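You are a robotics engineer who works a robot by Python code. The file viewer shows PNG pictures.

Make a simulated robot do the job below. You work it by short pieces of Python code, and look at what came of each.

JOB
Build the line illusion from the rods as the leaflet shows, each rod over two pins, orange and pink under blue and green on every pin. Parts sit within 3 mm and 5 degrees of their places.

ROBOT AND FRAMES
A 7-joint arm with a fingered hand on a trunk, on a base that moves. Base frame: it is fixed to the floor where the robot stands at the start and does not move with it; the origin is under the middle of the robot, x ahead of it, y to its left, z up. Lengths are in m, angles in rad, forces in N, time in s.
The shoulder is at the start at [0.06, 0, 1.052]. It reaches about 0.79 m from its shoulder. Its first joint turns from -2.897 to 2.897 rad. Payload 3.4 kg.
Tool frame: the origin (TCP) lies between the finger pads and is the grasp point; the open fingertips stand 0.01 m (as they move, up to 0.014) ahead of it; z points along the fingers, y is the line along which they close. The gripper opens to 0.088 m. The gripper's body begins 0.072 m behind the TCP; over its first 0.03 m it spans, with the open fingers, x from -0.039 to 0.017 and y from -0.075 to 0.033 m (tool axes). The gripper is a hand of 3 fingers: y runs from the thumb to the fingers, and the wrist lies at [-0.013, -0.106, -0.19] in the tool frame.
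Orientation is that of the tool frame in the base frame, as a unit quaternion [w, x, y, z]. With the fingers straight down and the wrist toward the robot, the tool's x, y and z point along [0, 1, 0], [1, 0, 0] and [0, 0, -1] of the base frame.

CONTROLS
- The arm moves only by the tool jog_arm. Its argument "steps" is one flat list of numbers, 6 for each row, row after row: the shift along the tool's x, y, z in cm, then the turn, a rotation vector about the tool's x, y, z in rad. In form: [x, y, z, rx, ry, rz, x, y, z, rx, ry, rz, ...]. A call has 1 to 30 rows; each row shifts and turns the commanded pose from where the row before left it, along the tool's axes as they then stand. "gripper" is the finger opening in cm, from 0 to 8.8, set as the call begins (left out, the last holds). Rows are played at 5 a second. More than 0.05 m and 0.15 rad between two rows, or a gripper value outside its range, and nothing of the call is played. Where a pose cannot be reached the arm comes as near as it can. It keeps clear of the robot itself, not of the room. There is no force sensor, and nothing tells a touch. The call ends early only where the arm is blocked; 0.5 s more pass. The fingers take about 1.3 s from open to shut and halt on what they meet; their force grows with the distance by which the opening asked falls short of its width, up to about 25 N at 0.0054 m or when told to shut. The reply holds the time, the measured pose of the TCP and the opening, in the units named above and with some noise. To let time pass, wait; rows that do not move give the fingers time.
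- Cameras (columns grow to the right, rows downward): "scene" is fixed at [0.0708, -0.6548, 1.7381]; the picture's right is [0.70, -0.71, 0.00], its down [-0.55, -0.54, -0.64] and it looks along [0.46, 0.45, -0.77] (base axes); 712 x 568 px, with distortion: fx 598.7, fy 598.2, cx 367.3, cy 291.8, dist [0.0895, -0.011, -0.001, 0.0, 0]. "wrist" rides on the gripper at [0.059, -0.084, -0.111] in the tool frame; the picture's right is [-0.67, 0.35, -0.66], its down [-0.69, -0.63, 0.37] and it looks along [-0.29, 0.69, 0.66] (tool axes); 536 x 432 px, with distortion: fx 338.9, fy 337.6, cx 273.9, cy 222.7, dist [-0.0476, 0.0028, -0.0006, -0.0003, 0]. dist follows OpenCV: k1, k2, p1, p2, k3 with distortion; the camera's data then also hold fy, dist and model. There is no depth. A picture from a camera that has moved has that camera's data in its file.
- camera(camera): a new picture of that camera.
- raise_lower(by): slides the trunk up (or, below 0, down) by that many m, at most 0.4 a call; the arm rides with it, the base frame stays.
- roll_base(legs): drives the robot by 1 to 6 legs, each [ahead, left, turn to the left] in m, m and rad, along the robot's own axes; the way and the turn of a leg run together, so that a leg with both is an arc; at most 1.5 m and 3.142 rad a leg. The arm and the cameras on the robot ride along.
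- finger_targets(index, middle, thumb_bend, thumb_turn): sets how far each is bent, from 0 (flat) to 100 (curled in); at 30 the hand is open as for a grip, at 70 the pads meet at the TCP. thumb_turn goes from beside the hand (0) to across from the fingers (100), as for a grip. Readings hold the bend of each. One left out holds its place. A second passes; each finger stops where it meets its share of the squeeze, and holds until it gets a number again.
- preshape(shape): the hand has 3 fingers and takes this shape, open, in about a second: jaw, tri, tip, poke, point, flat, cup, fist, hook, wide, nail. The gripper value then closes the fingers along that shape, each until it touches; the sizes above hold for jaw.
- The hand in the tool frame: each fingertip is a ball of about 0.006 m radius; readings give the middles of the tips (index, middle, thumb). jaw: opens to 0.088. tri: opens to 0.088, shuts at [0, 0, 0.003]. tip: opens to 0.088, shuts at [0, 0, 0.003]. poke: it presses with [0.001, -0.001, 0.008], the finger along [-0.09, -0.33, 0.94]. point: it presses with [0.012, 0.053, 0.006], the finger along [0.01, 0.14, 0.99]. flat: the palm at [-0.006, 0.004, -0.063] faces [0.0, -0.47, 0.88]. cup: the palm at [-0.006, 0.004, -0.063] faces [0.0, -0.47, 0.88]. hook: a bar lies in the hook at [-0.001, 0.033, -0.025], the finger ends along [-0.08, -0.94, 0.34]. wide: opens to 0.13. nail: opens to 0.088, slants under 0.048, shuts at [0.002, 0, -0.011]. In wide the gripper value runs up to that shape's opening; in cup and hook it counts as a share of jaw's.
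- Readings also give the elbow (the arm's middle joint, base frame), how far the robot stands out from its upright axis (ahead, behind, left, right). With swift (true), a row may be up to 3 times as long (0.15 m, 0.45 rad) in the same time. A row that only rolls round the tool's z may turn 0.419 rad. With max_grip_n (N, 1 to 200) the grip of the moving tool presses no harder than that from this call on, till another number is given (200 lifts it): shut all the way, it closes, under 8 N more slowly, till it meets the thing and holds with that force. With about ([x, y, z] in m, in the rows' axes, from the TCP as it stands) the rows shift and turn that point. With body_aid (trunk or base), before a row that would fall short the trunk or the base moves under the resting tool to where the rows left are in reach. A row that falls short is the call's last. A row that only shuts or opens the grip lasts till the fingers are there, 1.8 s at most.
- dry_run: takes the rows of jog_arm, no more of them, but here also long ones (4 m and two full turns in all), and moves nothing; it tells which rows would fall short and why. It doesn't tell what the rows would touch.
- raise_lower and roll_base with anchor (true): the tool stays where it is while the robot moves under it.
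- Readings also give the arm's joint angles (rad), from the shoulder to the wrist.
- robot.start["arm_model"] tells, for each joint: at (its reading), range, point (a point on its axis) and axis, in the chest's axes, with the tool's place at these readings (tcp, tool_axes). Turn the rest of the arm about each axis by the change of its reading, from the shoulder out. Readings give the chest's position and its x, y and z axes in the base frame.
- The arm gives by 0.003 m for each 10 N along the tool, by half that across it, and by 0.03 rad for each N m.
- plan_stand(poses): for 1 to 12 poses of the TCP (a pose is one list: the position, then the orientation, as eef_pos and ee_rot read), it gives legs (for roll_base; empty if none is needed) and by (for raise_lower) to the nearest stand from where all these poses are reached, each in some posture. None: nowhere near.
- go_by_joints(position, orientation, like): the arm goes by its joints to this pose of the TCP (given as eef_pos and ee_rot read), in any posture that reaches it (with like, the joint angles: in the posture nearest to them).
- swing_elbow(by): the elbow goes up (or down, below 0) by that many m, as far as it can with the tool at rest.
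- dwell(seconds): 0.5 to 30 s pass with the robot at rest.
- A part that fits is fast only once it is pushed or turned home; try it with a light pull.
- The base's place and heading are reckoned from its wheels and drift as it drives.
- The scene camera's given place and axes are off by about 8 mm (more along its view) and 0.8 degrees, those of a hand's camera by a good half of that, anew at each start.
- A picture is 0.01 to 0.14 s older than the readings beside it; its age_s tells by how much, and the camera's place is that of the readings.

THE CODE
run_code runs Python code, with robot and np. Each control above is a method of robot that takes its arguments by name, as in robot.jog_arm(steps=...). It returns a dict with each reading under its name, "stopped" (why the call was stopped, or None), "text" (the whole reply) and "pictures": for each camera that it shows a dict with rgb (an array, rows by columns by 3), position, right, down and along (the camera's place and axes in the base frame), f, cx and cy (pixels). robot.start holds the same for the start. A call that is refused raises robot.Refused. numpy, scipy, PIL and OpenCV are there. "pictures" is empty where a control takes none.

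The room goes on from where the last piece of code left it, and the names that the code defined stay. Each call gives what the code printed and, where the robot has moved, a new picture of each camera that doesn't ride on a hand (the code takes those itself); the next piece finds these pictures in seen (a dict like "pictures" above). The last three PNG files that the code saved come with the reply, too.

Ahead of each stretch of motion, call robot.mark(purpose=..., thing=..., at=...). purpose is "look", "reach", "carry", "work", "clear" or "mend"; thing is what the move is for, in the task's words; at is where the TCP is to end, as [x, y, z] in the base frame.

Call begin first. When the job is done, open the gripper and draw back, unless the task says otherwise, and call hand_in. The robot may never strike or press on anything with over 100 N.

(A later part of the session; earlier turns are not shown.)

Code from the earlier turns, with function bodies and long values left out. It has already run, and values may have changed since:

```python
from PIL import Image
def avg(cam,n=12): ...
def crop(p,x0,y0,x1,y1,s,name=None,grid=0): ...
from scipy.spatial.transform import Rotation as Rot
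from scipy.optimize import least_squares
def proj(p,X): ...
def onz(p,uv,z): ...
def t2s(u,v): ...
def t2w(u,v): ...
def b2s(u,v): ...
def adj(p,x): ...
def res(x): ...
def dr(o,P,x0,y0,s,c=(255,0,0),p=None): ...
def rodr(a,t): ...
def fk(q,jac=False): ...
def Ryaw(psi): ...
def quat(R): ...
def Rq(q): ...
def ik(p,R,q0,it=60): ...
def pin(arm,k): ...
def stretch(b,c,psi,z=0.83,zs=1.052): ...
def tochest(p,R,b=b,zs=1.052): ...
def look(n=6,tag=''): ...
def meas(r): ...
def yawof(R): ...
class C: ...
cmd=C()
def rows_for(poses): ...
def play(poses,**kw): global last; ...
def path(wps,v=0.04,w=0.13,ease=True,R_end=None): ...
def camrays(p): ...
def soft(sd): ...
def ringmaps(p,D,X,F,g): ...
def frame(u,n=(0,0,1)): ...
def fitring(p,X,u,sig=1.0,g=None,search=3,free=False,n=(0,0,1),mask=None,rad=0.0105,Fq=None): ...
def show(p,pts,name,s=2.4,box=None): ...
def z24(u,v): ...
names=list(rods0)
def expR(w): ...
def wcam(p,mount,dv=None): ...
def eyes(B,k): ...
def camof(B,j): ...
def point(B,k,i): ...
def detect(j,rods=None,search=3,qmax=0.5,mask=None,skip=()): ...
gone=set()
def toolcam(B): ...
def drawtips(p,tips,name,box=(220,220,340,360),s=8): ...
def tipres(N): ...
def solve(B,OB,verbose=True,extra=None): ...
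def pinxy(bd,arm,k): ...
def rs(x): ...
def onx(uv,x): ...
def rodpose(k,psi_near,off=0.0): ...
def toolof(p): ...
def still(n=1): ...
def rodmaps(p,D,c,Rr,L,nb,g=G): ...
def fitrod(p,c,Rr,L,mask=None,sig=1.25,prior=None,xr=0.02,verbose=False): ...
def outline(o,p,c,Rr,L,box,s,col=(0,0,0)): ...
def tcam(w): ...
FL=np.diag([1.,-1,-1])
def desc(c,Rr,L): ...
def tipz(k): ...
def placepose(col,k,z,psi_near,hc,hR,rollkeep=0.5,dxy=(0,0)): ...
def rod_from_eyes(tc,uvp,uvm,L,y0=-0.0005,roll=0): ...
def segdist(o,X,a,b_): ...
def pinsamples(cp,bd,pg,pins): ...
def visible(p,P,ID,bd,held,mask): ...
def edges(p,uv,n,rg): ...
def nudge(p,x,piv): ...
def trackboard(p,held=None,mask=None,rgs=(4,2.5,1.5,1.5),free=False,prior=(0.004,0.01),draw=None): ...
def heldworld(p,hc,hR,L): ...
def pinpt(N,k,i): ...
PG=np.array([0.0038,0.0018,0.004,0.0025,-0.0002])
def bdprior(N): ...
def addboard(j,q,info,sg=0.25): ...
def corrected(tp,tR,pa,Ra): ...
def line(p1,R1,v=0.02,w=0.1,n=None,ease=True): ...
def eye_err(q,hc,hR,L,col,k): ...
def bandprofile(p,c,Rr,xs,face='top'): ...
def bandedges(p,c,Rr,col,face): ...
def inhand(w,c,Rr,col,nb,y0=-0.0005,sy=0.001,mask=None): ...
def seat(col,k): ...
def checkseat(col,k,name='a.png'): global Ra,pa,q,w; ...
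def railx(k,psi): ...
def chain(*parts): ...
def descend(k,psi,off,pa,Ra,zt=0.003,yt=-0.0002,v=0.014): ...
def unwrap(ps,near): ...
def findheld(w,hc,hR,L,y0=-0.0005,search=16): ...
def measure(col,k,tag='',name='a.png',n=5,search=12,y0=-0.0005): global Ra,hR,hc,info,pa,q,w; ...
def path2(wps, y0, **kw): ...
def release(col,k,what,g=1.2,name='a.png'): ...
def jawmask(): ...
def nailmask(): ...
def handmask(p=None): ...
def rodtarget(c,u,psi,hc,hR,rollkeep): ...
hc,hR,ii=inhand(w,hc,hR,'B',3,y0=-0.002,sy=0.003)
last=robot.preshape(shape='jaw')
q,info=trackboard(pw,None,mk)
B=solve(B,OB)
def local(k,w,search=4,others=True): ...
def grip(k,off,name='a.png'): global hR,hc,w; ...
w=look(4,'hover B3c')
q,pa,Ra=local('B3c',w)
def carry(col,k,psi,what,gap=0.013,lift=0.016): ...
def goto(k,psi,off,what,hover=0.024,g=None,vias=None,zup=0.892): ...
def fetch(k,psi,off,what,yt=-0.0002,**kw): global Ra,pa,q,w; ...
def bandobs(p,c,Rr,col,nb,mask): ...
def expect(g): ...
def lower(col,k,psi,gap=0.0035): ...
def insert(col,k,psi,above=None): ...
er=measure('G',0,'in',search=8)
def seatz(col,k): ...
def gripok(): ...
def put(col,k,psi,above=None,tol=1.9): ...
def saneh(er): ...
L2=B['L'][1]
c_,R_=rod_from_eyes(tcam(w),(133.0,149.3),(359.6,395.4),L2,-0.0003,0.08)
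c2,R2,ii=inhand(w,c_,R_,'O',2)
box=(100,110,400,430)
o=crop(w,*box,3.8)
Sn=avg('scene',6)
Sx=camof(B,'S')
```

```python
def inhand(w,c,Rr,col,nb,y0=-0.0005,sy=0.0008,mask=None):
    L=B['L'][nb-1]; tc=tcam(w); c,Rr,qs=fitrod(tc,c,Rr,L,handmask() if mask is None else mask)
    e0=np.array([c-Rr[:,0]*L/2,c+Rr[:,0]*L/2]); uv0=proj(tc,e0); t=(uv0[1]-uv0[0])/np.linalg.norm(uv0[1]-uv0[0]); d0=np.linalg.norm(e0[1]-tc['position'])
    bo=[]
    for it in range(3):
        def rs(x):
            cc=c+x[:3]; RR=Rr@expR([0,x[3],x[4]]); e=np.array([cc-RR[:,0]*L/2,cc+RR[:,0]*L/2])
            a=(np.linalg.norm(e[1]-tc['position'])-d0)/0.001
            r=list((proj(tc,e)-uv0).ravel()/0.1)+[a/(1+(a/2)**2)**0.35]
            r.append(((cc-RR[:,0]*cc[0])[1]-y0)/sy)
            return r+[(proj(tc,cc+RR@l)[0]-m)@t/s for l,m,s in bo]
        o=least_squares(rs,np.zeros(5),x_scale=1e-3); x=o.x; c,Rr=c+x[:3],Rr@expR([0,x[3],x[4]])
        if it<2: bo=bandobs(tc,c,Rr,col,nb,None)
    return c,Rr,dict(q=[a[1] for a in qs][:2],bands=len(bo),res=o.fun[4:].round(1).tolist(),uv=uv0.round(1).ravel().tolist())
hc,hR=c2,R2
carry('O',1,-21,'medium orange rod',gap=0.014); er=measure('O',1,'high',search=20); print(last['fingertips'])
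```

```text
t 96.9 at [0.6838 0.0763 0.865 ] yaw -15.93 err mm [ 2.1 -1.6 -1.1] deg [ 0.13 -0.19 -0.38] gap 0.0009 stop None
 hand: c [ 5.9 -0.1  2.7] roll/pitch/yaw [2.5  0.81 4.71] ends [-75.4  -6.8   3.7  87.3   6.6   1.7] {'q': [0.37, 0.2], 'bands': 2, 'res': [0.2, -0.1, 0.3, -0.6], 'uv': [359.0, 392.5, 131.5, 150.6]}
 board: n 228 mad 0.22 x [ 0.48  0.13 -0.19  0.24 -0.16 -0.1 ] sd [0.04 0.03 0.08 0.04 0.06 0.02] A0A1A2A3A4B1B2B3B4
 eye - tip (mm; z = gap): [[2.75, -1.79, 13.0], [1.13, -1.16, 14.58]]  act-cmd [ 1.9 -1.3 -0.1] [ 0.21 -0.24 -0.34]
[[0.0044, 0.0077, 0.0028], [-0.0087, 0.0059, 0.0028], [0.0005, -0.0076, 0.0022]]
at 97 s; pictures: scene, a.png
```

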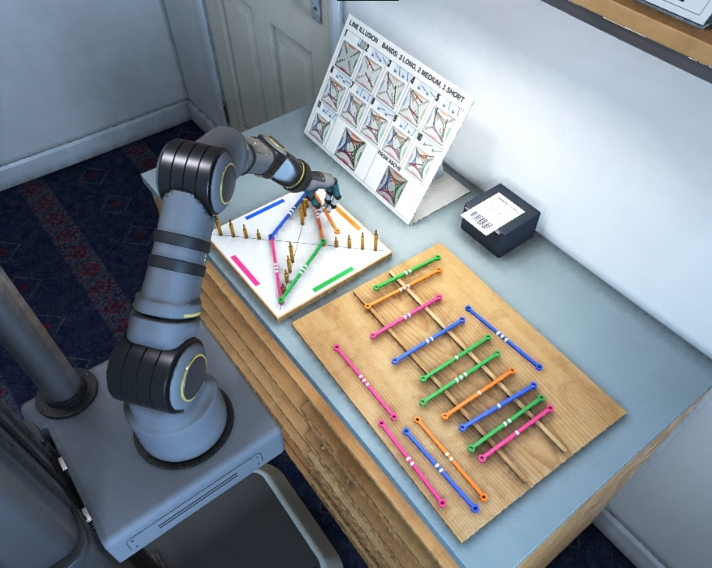

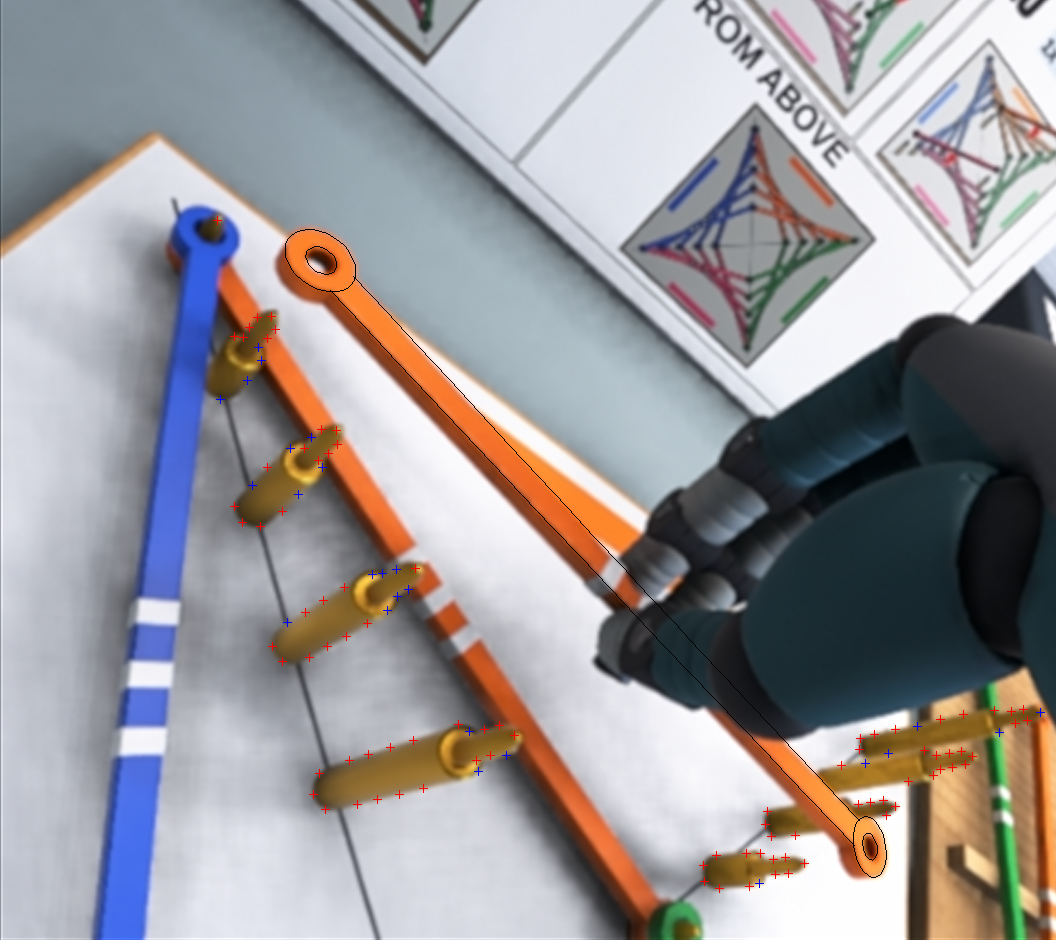

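```python
print(put('O',1,-21))
```

```text
t 97.8 at [0.6827 0.0781 0.8554] yaw -16.41 err mm [ 2.2 -0.7 -0.3] deg [-0.31 -0.19 -0.15] gap 0.001 stop None
 hand: c [ 5.  -0.8  4.4] roll/pitch/yaw [37.07  3.94  1.86] ends [-76.4  -5.    8.7  86.4   3.4  -0. ] {'q': [0.62, 0.69], 'bands': 2, 'res': [2.8, -0.7, 0.6, -1.0], 'uv': [353.1, 390.7, 129.8, 153.7]}
 board: n 206 mad 0.23 x [ 0.86 -0.06  0.06  0.1   0.13 -0.06] sd [0.04 0.04 0.09 0.04 0.07 0.02] A0A1A2A3A4B0B1B2B3B4
 eye - tip (mm; z = gap): [[2.14, -1.44, -1.18], [-2.9, 0.32, 4.63]]  act-cmd [ 1.7 -0.6 -0.1] [-0.18 -0.04 -0.16]
OFF - not inserting
False
at 98 s; pictures: scene, b.png
```

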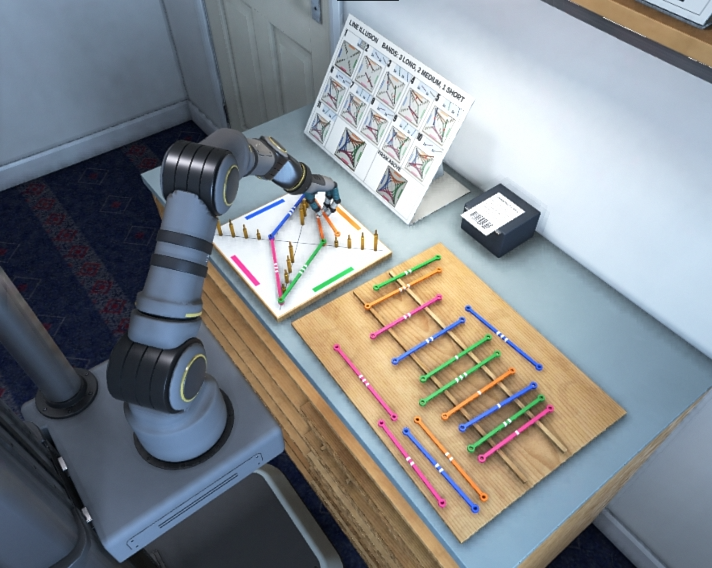

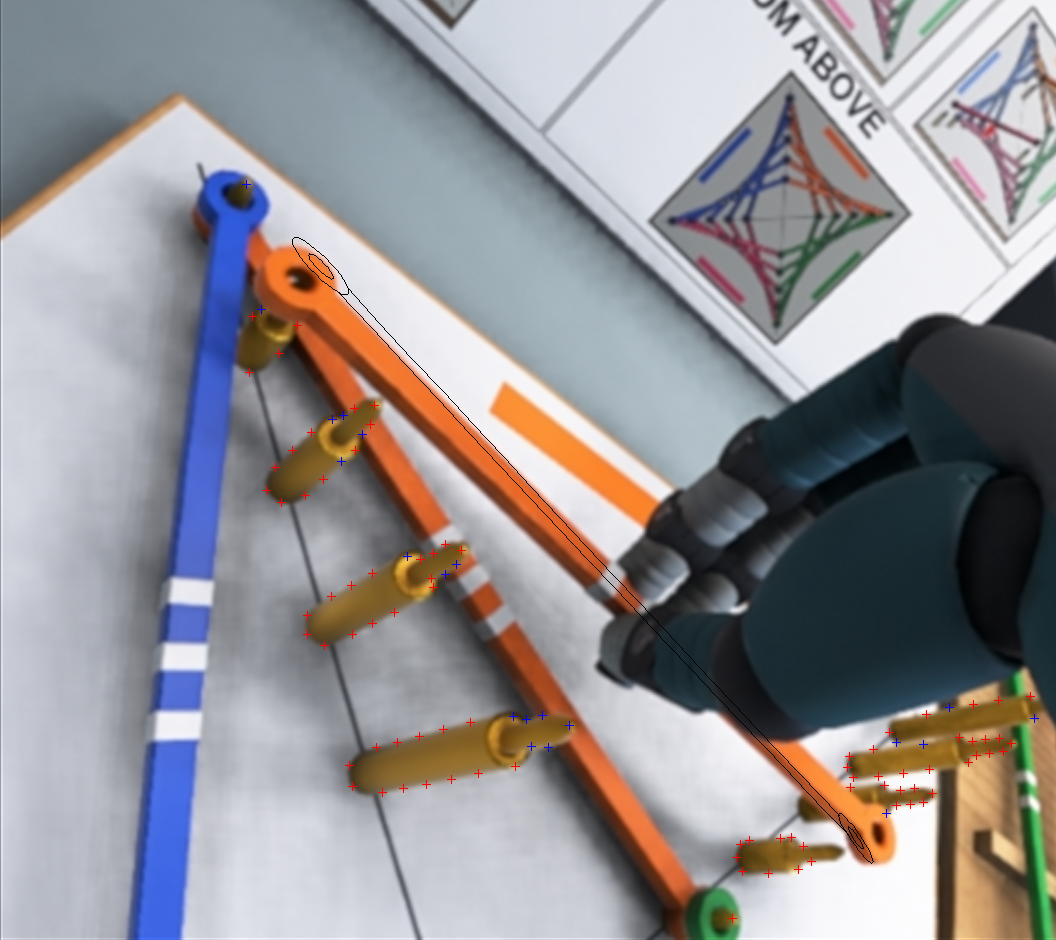

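```python
hc,hR=np.array([0.0059,-0.0001,0.0027]),FL.copy(); hR=expR(np.radians([2.5,0.8,1.5]))@FL
er=measure('O',1,'low again',search=12); print(last['fingertips'])
```

```text
hand: c [ 5.6 -1.1  2.5] roll/pitch/yaw [3.55 0.24 1.62] ends [-76.   -3.4   2.8  87.2   1.2   2.2] {'q': [0.27, 0.52], 'bands': 2, 'res': [-1.1, -0.9, 0.7, -0.6], 'uv': [362.2, 386.9, 122.7, 157.8]}
 board: n 209 mad 0.22 x [ 0.87 -0.09  0.02  0.14  0.13 -0.07] sd [0.04 0.04 0.09 0.04 0.07 0.02] A0A1A2A3A4B0B1B2B3B4
 eye - tip (mm; z = gap): [[3.72, -1.37, 4.74], [-4.75, 1.65, 2.32]]  act-cmd [ 1.7 -0.6 -0.1] [-0.15 -0.03 -0.16]
[[0.0034, 0.006, 0.0032], [-0.0098, 0.0061, 0.003], [-0.0009, -0.0081, 0.0015]]
at 98 s; pictures: a.png
```

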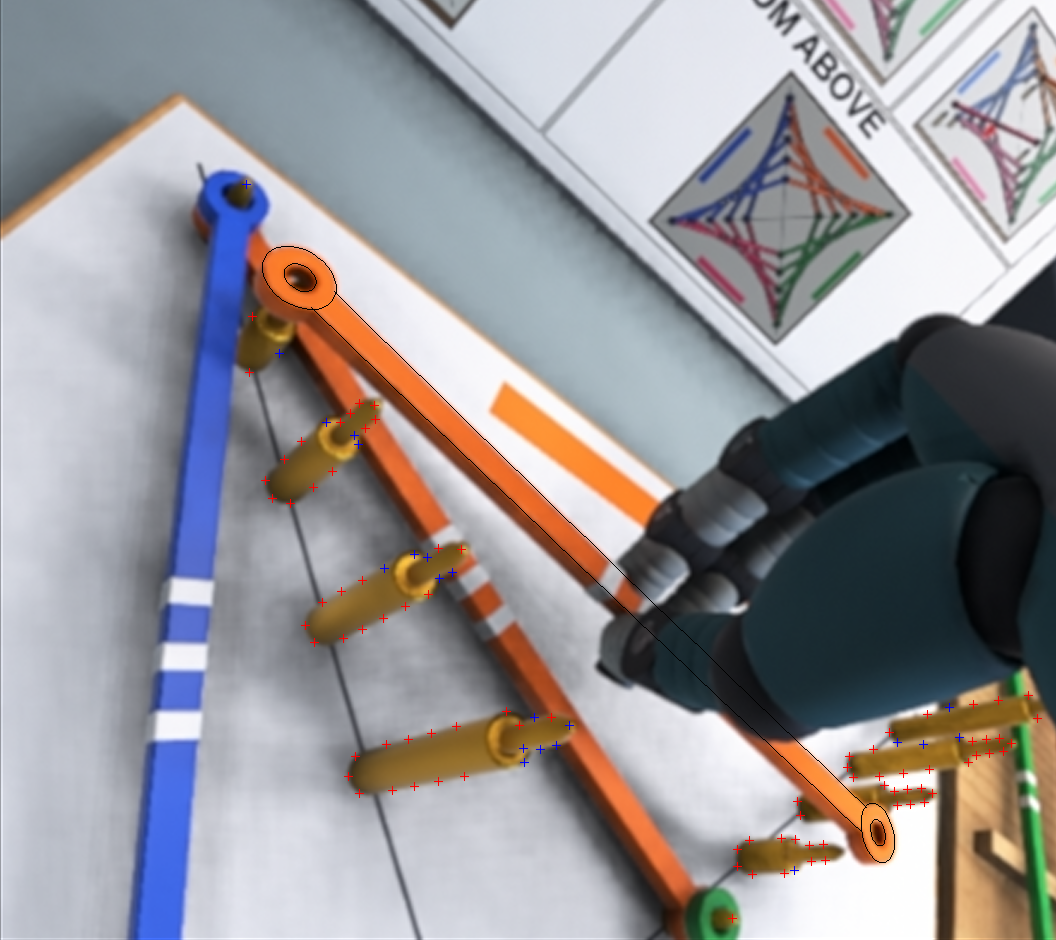

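```python
def lower(col,k,psi,gap=0.0035,g=0.55):
    tp,tR=placepose(col,k,tipz(k)+0.002+gap,psi,hc,hR); dp,dr_=expect(g); cp_=tp-dp; cR_=expR(-dr_)@tR
    d=cp_-cmd.p; p0=cmd.p.copy()
    play([(p0+d*[1,1,0.5],cR_),(cp_,cR_)] if abs(d[2])>0.004 else [(cp_,cR_)])
def put(col,k,psi,above=None,tol=1.9,g=0.55,y0=-0.0005):
    lower(col,k,psi,g=g); er=measure(col,k,'low',search=12,name='b.png',y0=y0)
    if np.linalg.norm(er[:,:2],axis=1).max()>tol or info['mad']>0.4 or abs(er[0,2]-er[1,2])>3:
        print('OFF - not inserting'); return False
    insert(col,k,psi,above); er=measure(col,k,'in',search=8,y0=y0)
    return er[:,2].max()<-3.5 and np.linalg.norm(er[:,:2],axis=1).max()<2
print(put('O',1,-21,g=0.8))
```

```text
t 98.3 at [0.6827 0.0778 0.8557] yaw -19.53 err mm [ 1.8 -0.8  0.2] deg [-0.21  0.08 -0.1 ] gap 0.001 stop None
 hand: c [ 5.5 -0.9  2.8] roll/pitch/yaw [ 2.34 -0.31  1.78] ends [-76.1  -3.4   2.3  87.1   1.6   3.3] {'q': [0.35, 0.41], 'bands': 2, 'res': [-1.4, -0.7, 0.7, -0.6], 'uv': [363.1, 387.0, 122.8, 158.8]}
 board: n 200 mad 0.21 x [ 0.49 -0.76  0.09  0.26 -0.02  0.11] sd [0.03 0.04 0.08 0.04 0.07 0.02] A0A1A2A3A4B0B1B2B3B4
 eye - tip (mm; z = gap): [[-0.02, -0.34, 4.36], [-0.23, -0.25, 3.01]]  act-cmd [ 1.2 -0.6  0.4] [-0.09 -0.11  0.1 ]
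t 99.4 at [0.682  0.0783 0.8434] yaw -19.53 err mm [ 1.  -0.5  0.4] deg [-0.21  0.08 -0.05] gap 0.0011 stop None
 hand: c [ 5.5 -1.2  2.8] roll/pitch/yaw [ 4.97 -1.57  1.48] ends [-76.   -3.2   0.4  87.1   0.8   5.1] {'q': [0.33, 0.58], 'bands': 2, 'res': [-0.1, -1.0, 0.7, -0.9], 'uv': [365.9, 386.3, 119.8, 162.0]}
 board: n 183 mad 0.28 x [ 0.01  0.37  0.22  0.14 -0.01 -0.03] sd [0.03 0.05 0.08 0.04 0.07 0.02] A0A1A2A3A4B0B1B2B3B4
 eye - tip (mm; z = gap): [[0.58, -0.66, -6.13], [-0.32, -0.39, -11.39]]  act-cmd [ 1.6 -1.2  0.5] [-0.14 -0.05  0.07]
True
at 99 s; pictures: scene, b.png, a.png
```

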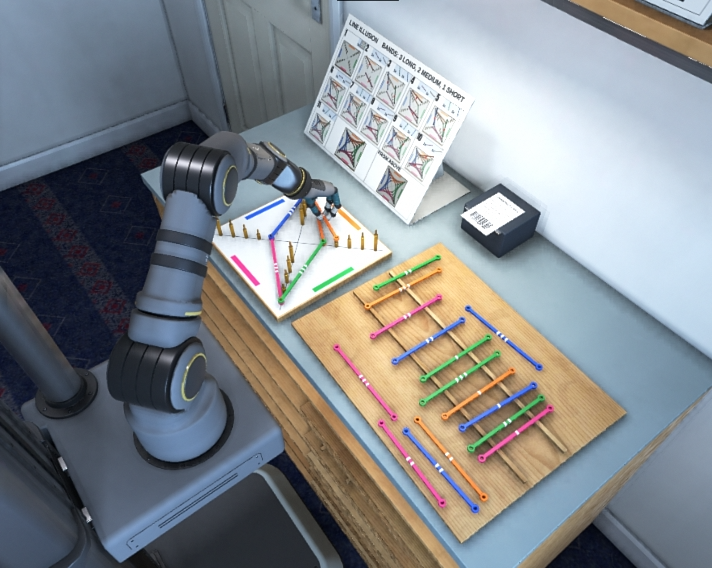

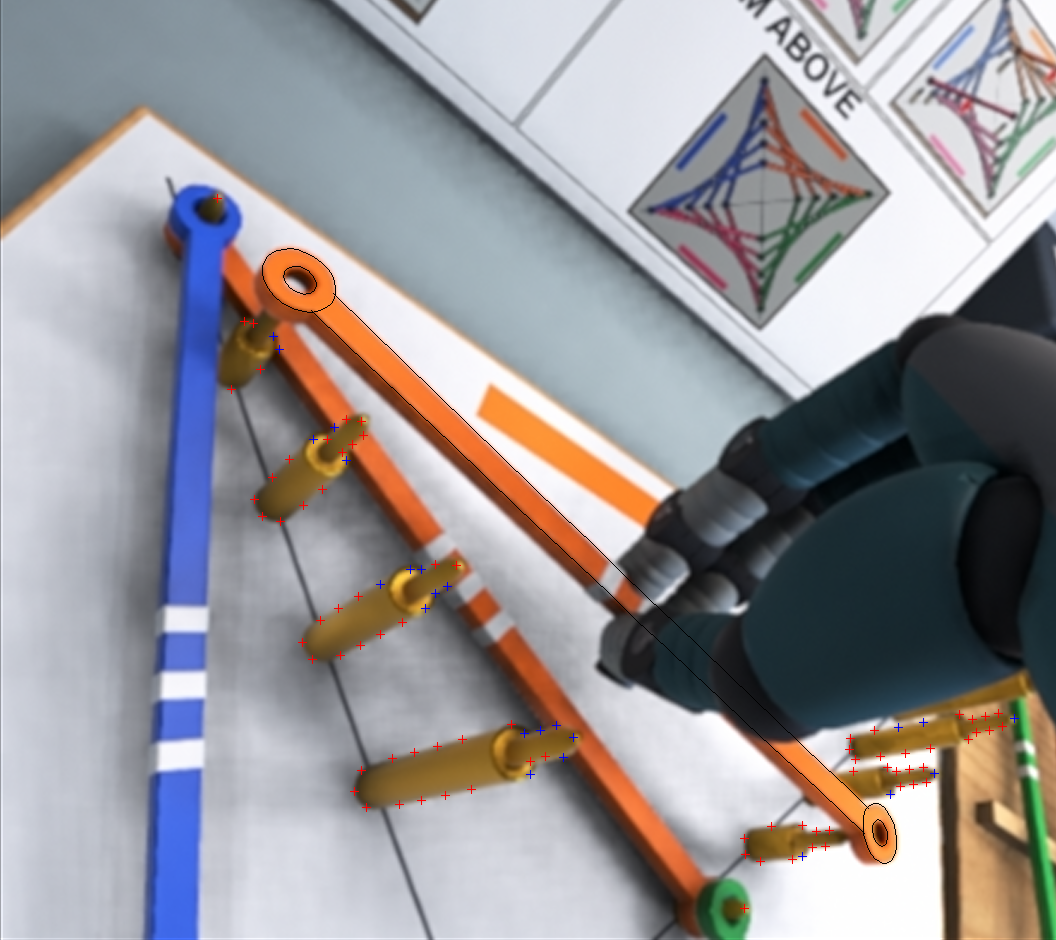

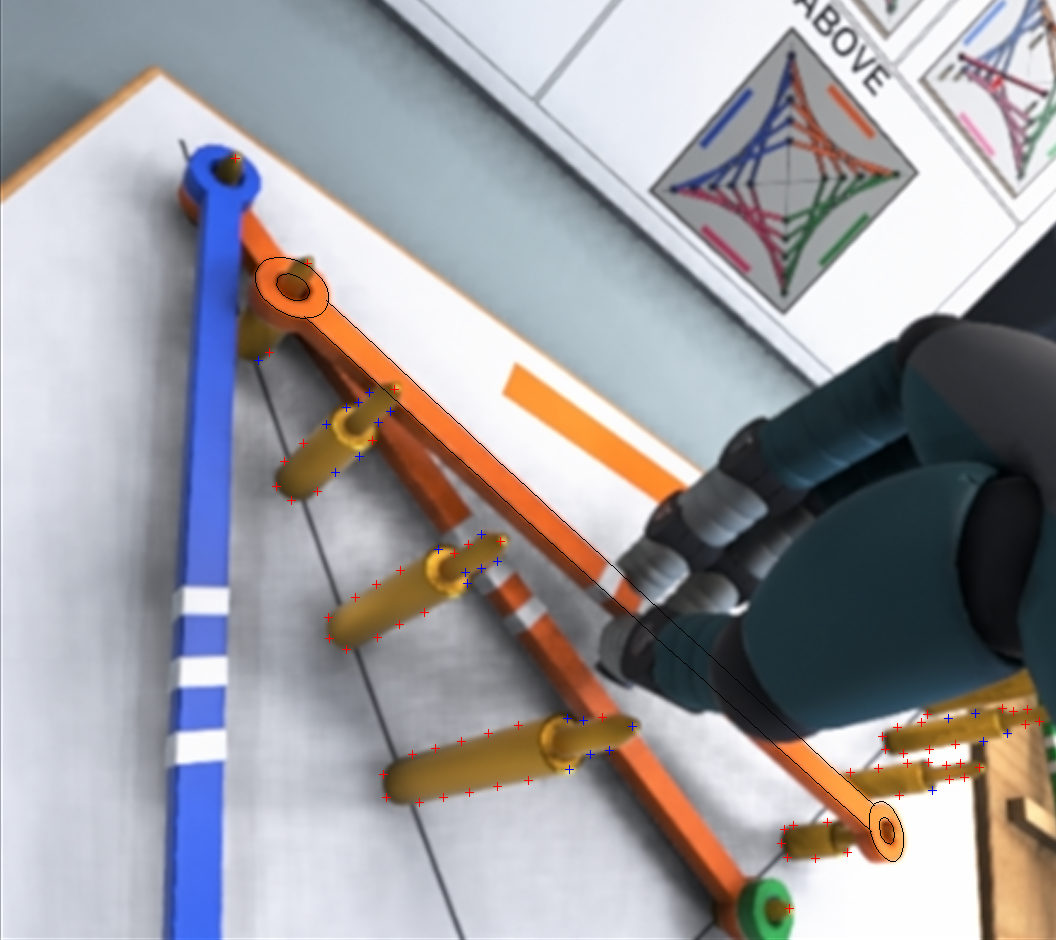

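```python
release('O',1,'medium orange rod',name='b.png')
fetch('P2a',81,0.006,'medium pink rod')
```

```text
t 100.7 at [0.6822 0.0782 0.8435] yaw -19.53 err mm [ 1.2 -0.6  0.5] deg [-0.15 -0.01 -0.05] gap 0.01 stop None
 seat: eye offsets across the sight, mm [([0.8, -0.2], 0.6), ([0.6, 0.1], 0.38)] board n 196 mad 0.23
t 105.3 at [ 0.6316 -0.2256  0.8454] yaw 80.13 err mm [3.5 0.3 2.5] deg [ 0.24  0.09 -0.08] gap 0.01 stop None
 local: [(('O3a', 0), [-2.7, 3.0]), (('P2a', 0), [0.1, -0.1]), (('P2a', 1), [0.0, -0.0])] 4 rod in tool [ 90.4  -1.1  25.2 -72.9  -0.5  25.7] act-cmd [2.8 0.3 1.5]
[[0.0052, 0.011, 0.0024], [-0.0103, 0.0127, 0.0027], [0.0, -0.0123, 0.0027]]
at 105 s; pictures: scene, b.png, c.png
```

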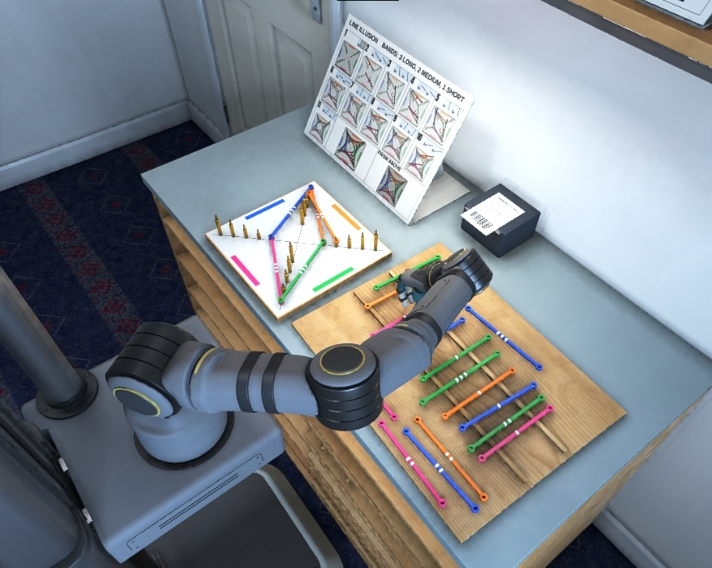

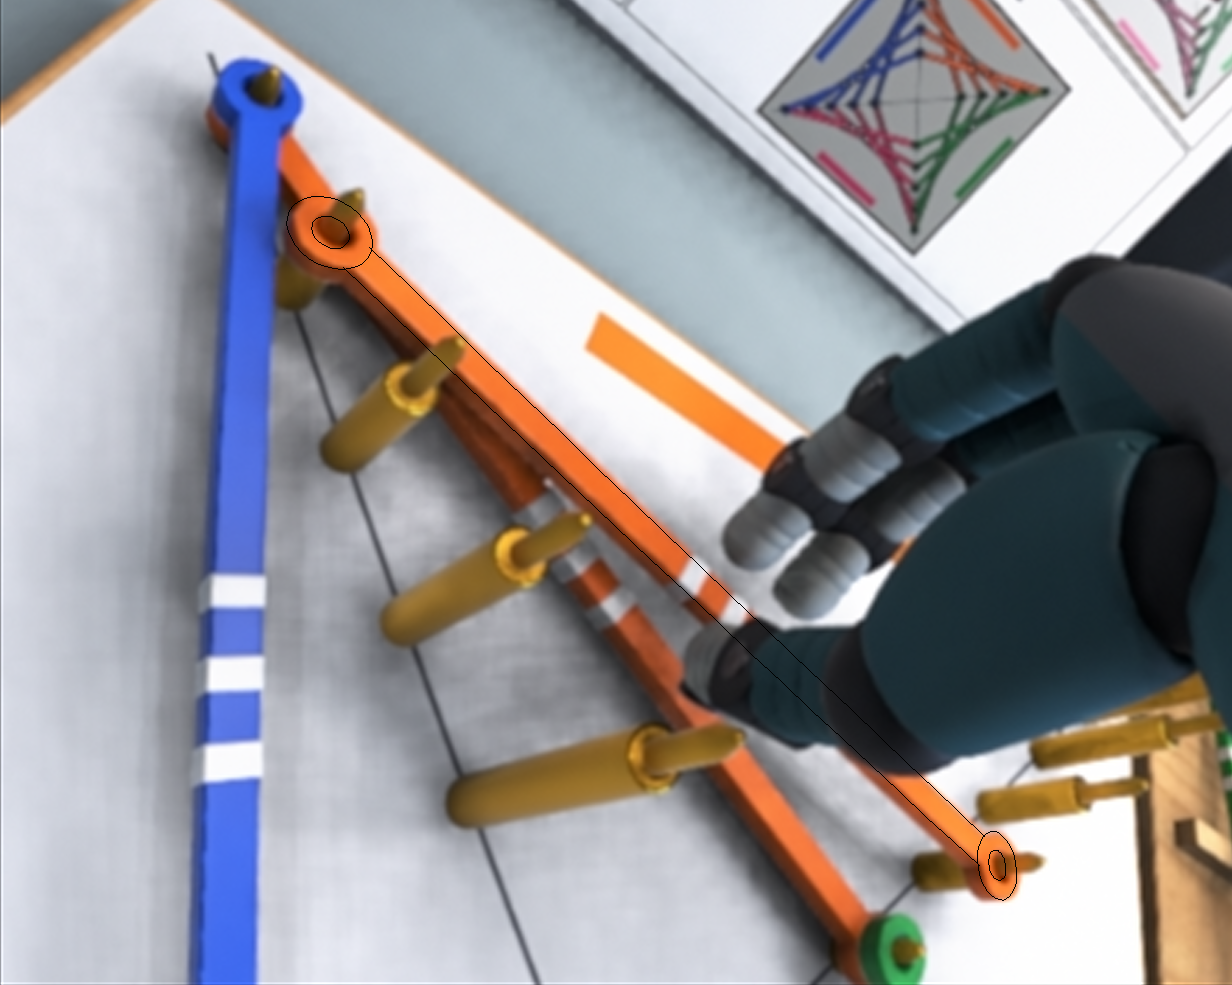

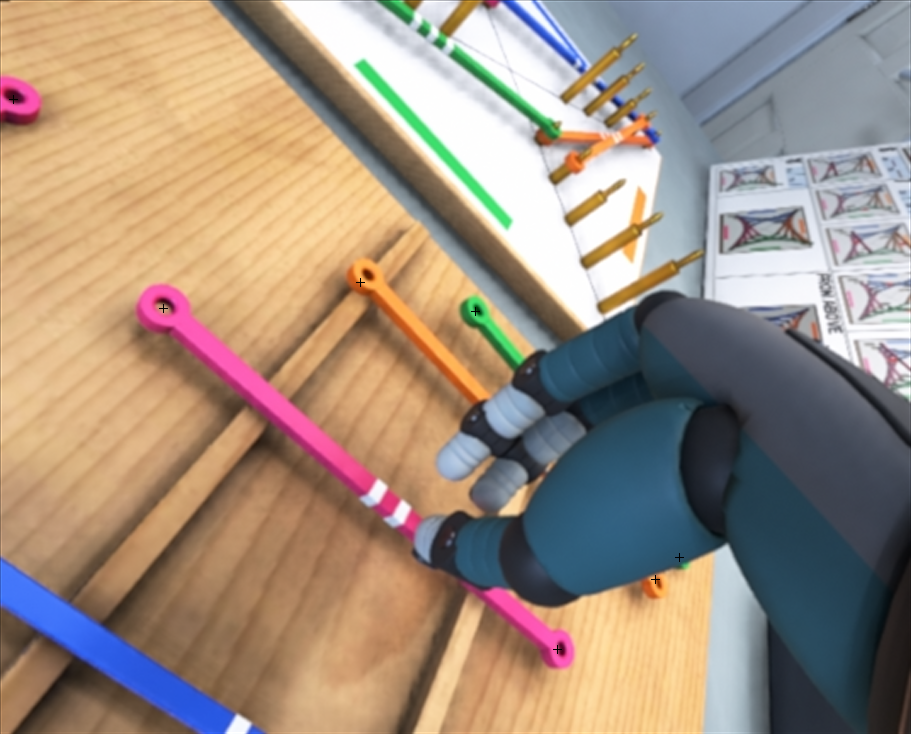

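```python
def descend(k,psi,off,pa,Ra,zt=0.003,yt=-0.0003,g=0.65):
    c,ps=rodpose(k,psi,off); R=Ryaw(ps); tp=c-R@[0,yt,zt]; dp,dr_=expect(g)
    cp_=tp-dp; cR_=Ryaw(ps-np.degrees(dr_[2])); d=cp_-cmd.p; p0=cmd.p.copy()
    play([(p0+d*[0.8,0.8,0.4],cR_),(p0+d*[1,1,0.82],cR_),(cp_,cR_)])
def grip(k,off,name='c.png'):
    global hc,hR,w
    play(still(1),gripper=0,max_grip_n=10); nb=int(k[1]); L=B['L'][nb-1]
    w=look(4,'grip '+k); hc,hR=findheld(w,np.array([off,-0.0005,0.002]),FL,L,search=16); hc,hR,ii=inhand(w,hc,hR,k[0],nb); print(' grip:',desc(hc,hR,L),ii,last['fingertips']); gone.add(k)
    box=(0,80,440,432); o=crop(w,*box,2.0); outline(o,tcam(w),hc,hR,L,box,2.0); Image.fromarray(o).save(name)
def gripok():
    e=np.degrees(Rot.from_matrix(hR@FL).as_rotvec()); assert abs(hc[2]-0.002)<0.0025 and abs(e[0])<12 and abs(e[1])<3 and abs(e[2])<7,'odd grip'
descend('P2a',81,0.006,pa,Ra); grip('P2a',0.006); gripok()
carry('P',1,159,'medium pink rod',gap=0.013); print(last['joint angles']); er=measure('P',1,'high',search=16); saneh(er)
print(put('P',1,159))
```

```text
t 106.2 at [ 0.6288 -0.2256  0.8216] yaw 80.13 err mm [2.6 0.1 0.7] deg [ 0.24  0.09 -0.24] gap 0.01 stop None
t 107.3 at [ 0.6288 -0.2256  0.8216] yaw 80.13 err mm [2.6 0.1 0.7] deg [ 0.23 -0.02 -0.24] gap 0.0007 stop None
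 grip: c [ 6.6 -0.   2.3] roll/pitch/yaw [ 0.36 -0.26  0.75] ends [-75.1  -1.1   1.9  88.2   1.    2.7] {'q': [0.24, 0.28], 'bands': 2, 'res': [1.5, 0.5, 0.5, -1.1], 'uv': [363.2, 381.8, 120.1, 156.8]} [[0.0048, 0.0068, 0.0042], [-0.0089, 0.0068, 0.0031], [-0.0005, -0.0069, 0.0021]]
t 111.3 at [0.5251 0.0713 0.8648] yaw 159.48 err mm [1.6 1.  0.1] deg [-0.21 -0.11 -0.06] gap 0.0002 stop None
[0.154, 1.395, 1.381, 1.33, -0.724, 1.587, -1.817]
 hand: c [ 5.7 -0.5  2.6] roll/pitch/yaw [-0.22 -0.51  0.55] ends [-75.9  -1.3   1.8  87.4   0.2   3.3] {'q': [0.24, 0.43], 'bands': 2, 'res': [-1.2, -0.1, 0.5, -0.3], 'uv': [364.2, 383.0, 119.9, 160.0]}
 board: n 197 mad 0.23 x [ 1.7   1.85  0.71 -0.13 -0.1  -0.09] sd [0.04 0.04 0.1  0.05 0.07 0.02] C0C1C2C3C4D0D1D2D3
 eye - tip (mm; z = gap): [[1.96, 1.41, 12.48], [2.25, 1.28, 12.24]]  act-cmd [ 1.3  0.8 -0.4] [-0.25 -0.2  -0.09]
t 112.8 at [0.5242 0.0685 0.8567] yaw 159.38 err mm [ 2.4 -0.9  1.1] deg [-0.01 -0.04 -0.05] gap 0.0002 stop None
 hand: c [ 5.8 -0.6  2.5] roll/pitch/yaw [ 1.04 -0.45  0.51] ends [-75.8  -1.3   1.8  87.4   0.1   3.1] {'q': [0.31, 0.37], 'bands': 2, 'res': [-1.4, -0.2, 0.5, -0.3], 'uv': [364.2, 383.0, 119.7, 159.9]}
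 board: n 190 mad 0.23 x [ 0.77  1.07  0.37  0.03  0.2  -0.14] sd [0.03 0.04 0.1  0.06 0.07 0.02] C0C1C2C3C4D0D1D2D3D4
 eye - tip (mm; z = gap): [[0.61, -0.58, 3.46], [0.89, -0.7, 2.93]]  act-cmd [ 1.6 -0.3 -0.5] [ 0.18  0.05 -0.03]
t 113.9 at [0.5232 0.0707 0.8418] yaw 159.48 err mm [ 2.   0.8 -1.8] deg [-0.01 -0.04  0.11] gap 0.0001 stop None
 hand: c [ 6.1 -1.   2.2] roll/pitch/yaw [ 3.01 -1.32  0.49] ends [-75.5  -1.7   0.3  87.7  -0.4   4.1] {'q': [0.39, 0.55], 'bands': 2, 'res': [0.6, -0.7, -0.2, 0.2], 'uv': [366.0, 383.0, 117.5, 161.2]}
 board: n 178 mad 0.27 x [ 0.47  1.29 -0.15 -0.24  0.04 -0.03] sd [0.03 0.05 0.09 0.04 0.06 0.02] C0C1C2C3C4D0D1D2D3D4
 eye - tip (mm; z = gap): [[-0.29, 0.49, -7.48], [0.39, 0.23, -9.87]]  act-cmd [ 1.2  0.7 -0.6] [-0.09 -0.    0.12]
True
at 114 s; pictures: scene, c.png, b.png, a.png
```

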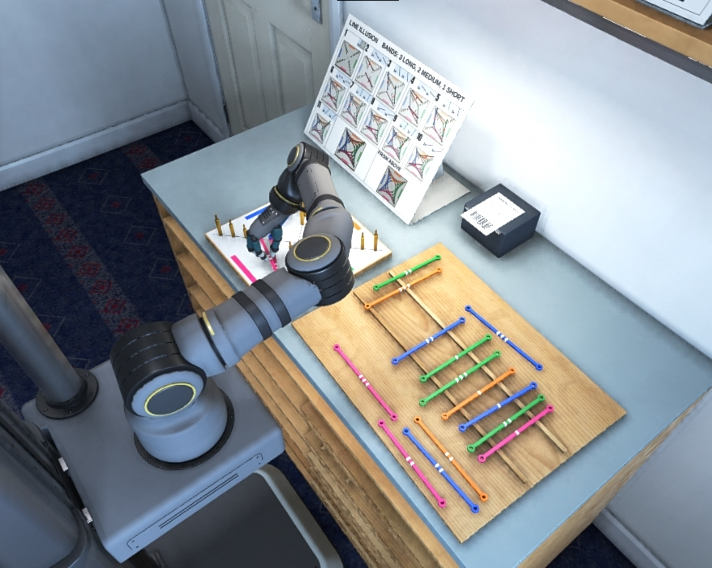

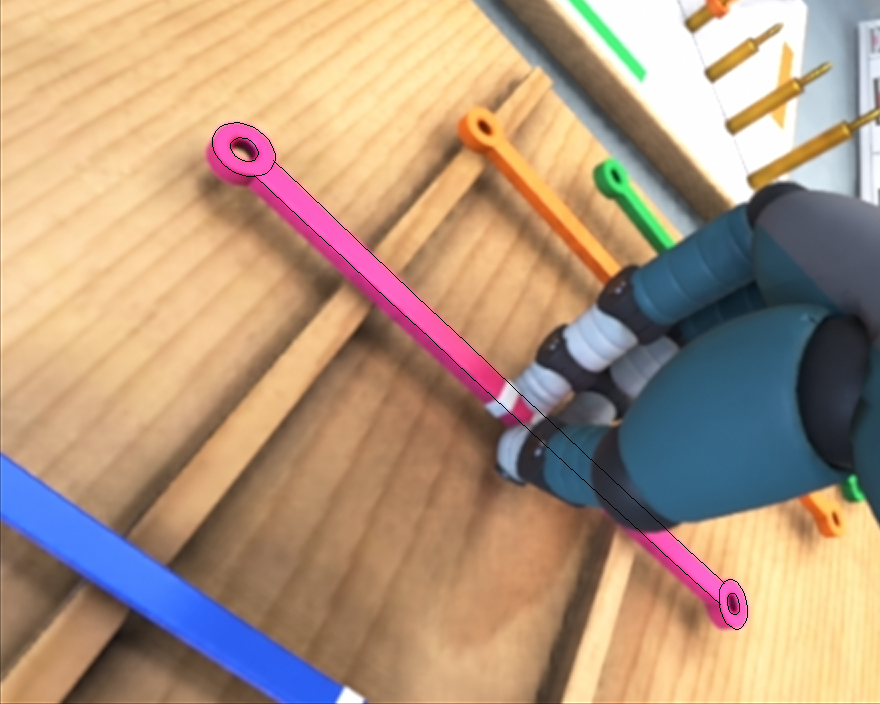

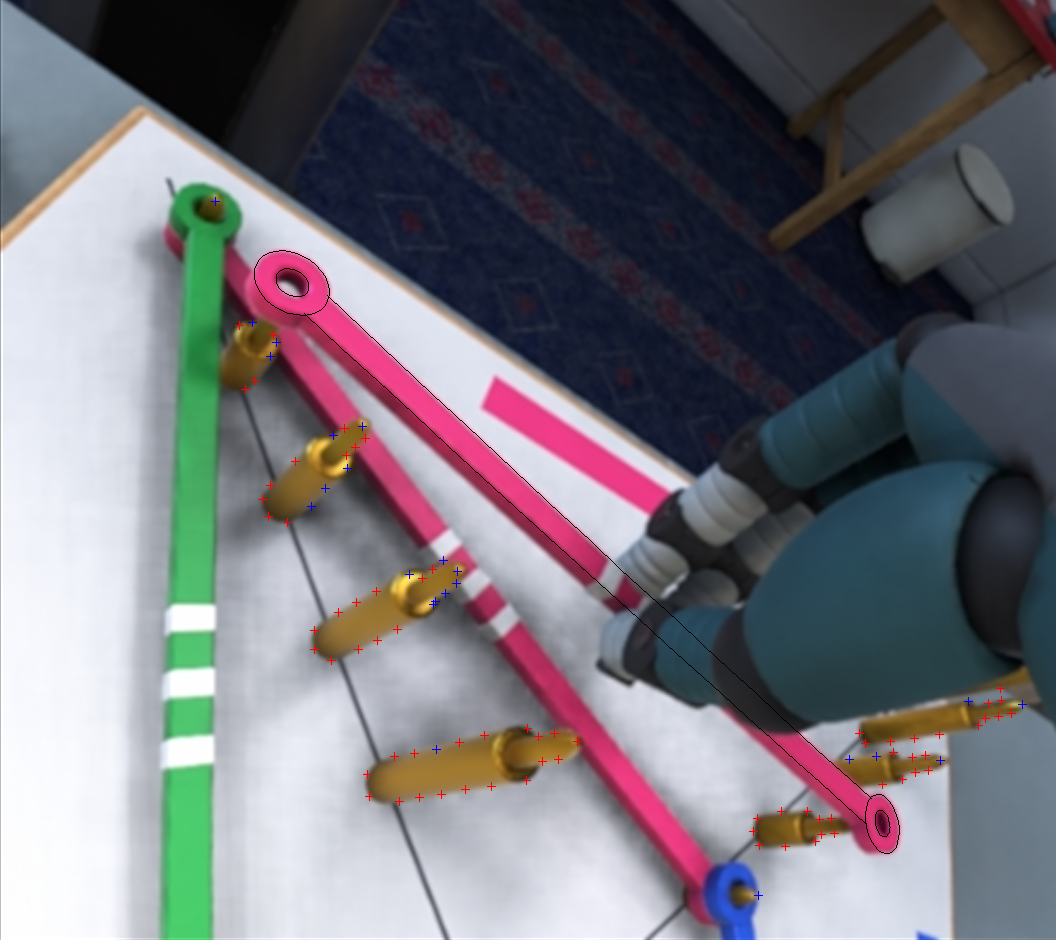

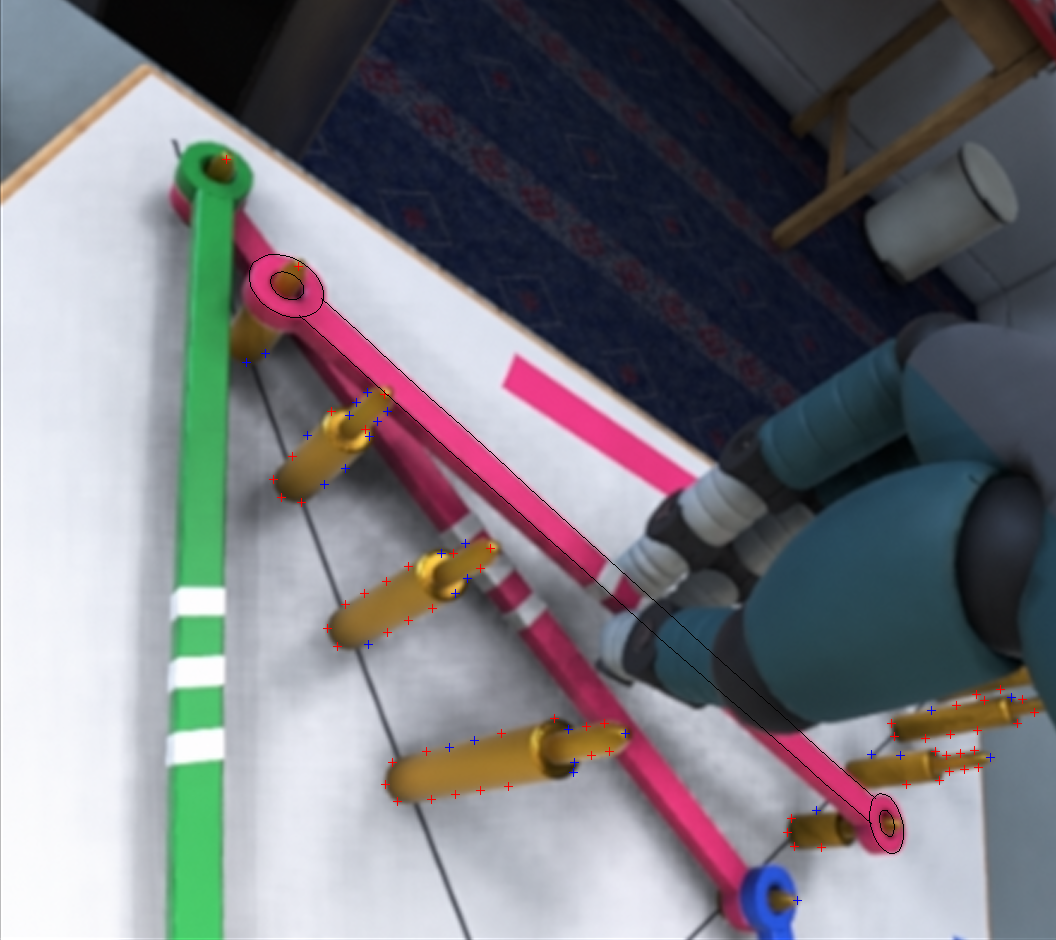

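```python
MEANP=np.array([0.0011,-0.0002,0.0001])
release('P',1,'medium pink rod',name='b.png')
def rescan(ks=None):
    Sn=avg('scene',8); Sx=camof(B,'S'); Sx['rgb']=Sn['rgb']; S_old=camof(B,'S')
    for k in ks or [n for n in names if n not in gone]:
        e=eyes(B,k); fs=[fitring(Sx,e[i],e[1-i]-e[i],sig=0.9,search=3) for i in(0,1)]
        if any(f is None or f['q']>0.55 for f in fs): print(k,'hidden',end='; '); continue
        X=np.array([onz(Sx,fs[i]['uv'],e[i,2])[0] for i in(0,1)]); mv=np.abs(X-e).max()*1000; print(k,round(mv,1),end='; ')
        if mv>0.6 and abs(np.linalg.norm(X[1]-X[0])-B['L'][int(k[1])-1])<0.0015:
            d=X[1]-X[0]; B['rod'][k]=np.r_[X.mean(0)[:2],np.arctan2(d[1],d[0]),B['rod'][k][3:]]
    print()
rescan()
fetch('B2a',81,0.0,'medium blue rod')
```

```text
t 115.2 at [0.523  0.0709 0.8416] yaw 159.48 err mm [ 1.8  1.  -2. ] deg [-0.01 -0.04  0.11] gap 0.0127 stop None
 seat: eye offsets across the sight, mm [([0.4, -0.6], 0.58), ([0.3, 0.0], 0.44)] board n 192 mad 0.26
G2a 0.3; O3a hidden; B2a 0.4; G1 0.4; G3a 0.4; O1 0.3; B1 0.4; G2b 0.2; P1 0.2; P3b 0.3; P2b 0.3; B2b 0.2; O2b 0.3; B3a 0.2; 
t 119.6 at [ 0.6116 -0.2935  0.8437] yaw 80.02 err mm [ 1.2 -0.3  0.8] deg [ 0.22 -0.13 -0.16] gap 0.0129 stop None
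 local: [(('O3a', 0), [-1.3, 1.4]), (('B2a', 0), [-0.0, 0.0]), (('B2a', 1), [-0.0, 0.0])] 7 rod in tool [ 82.4   0.   24.6 -80.9   0.5  25.2] act-cmd [ 0.6 -0.4  0.9]
[[0.0051, 0.0119, 0.0033], [-0.0101, 0.0123, 0.0025], [0.0005, -0.0128, 0.0016]]
at 120 s; pictures: scene, b.png, c.png
```

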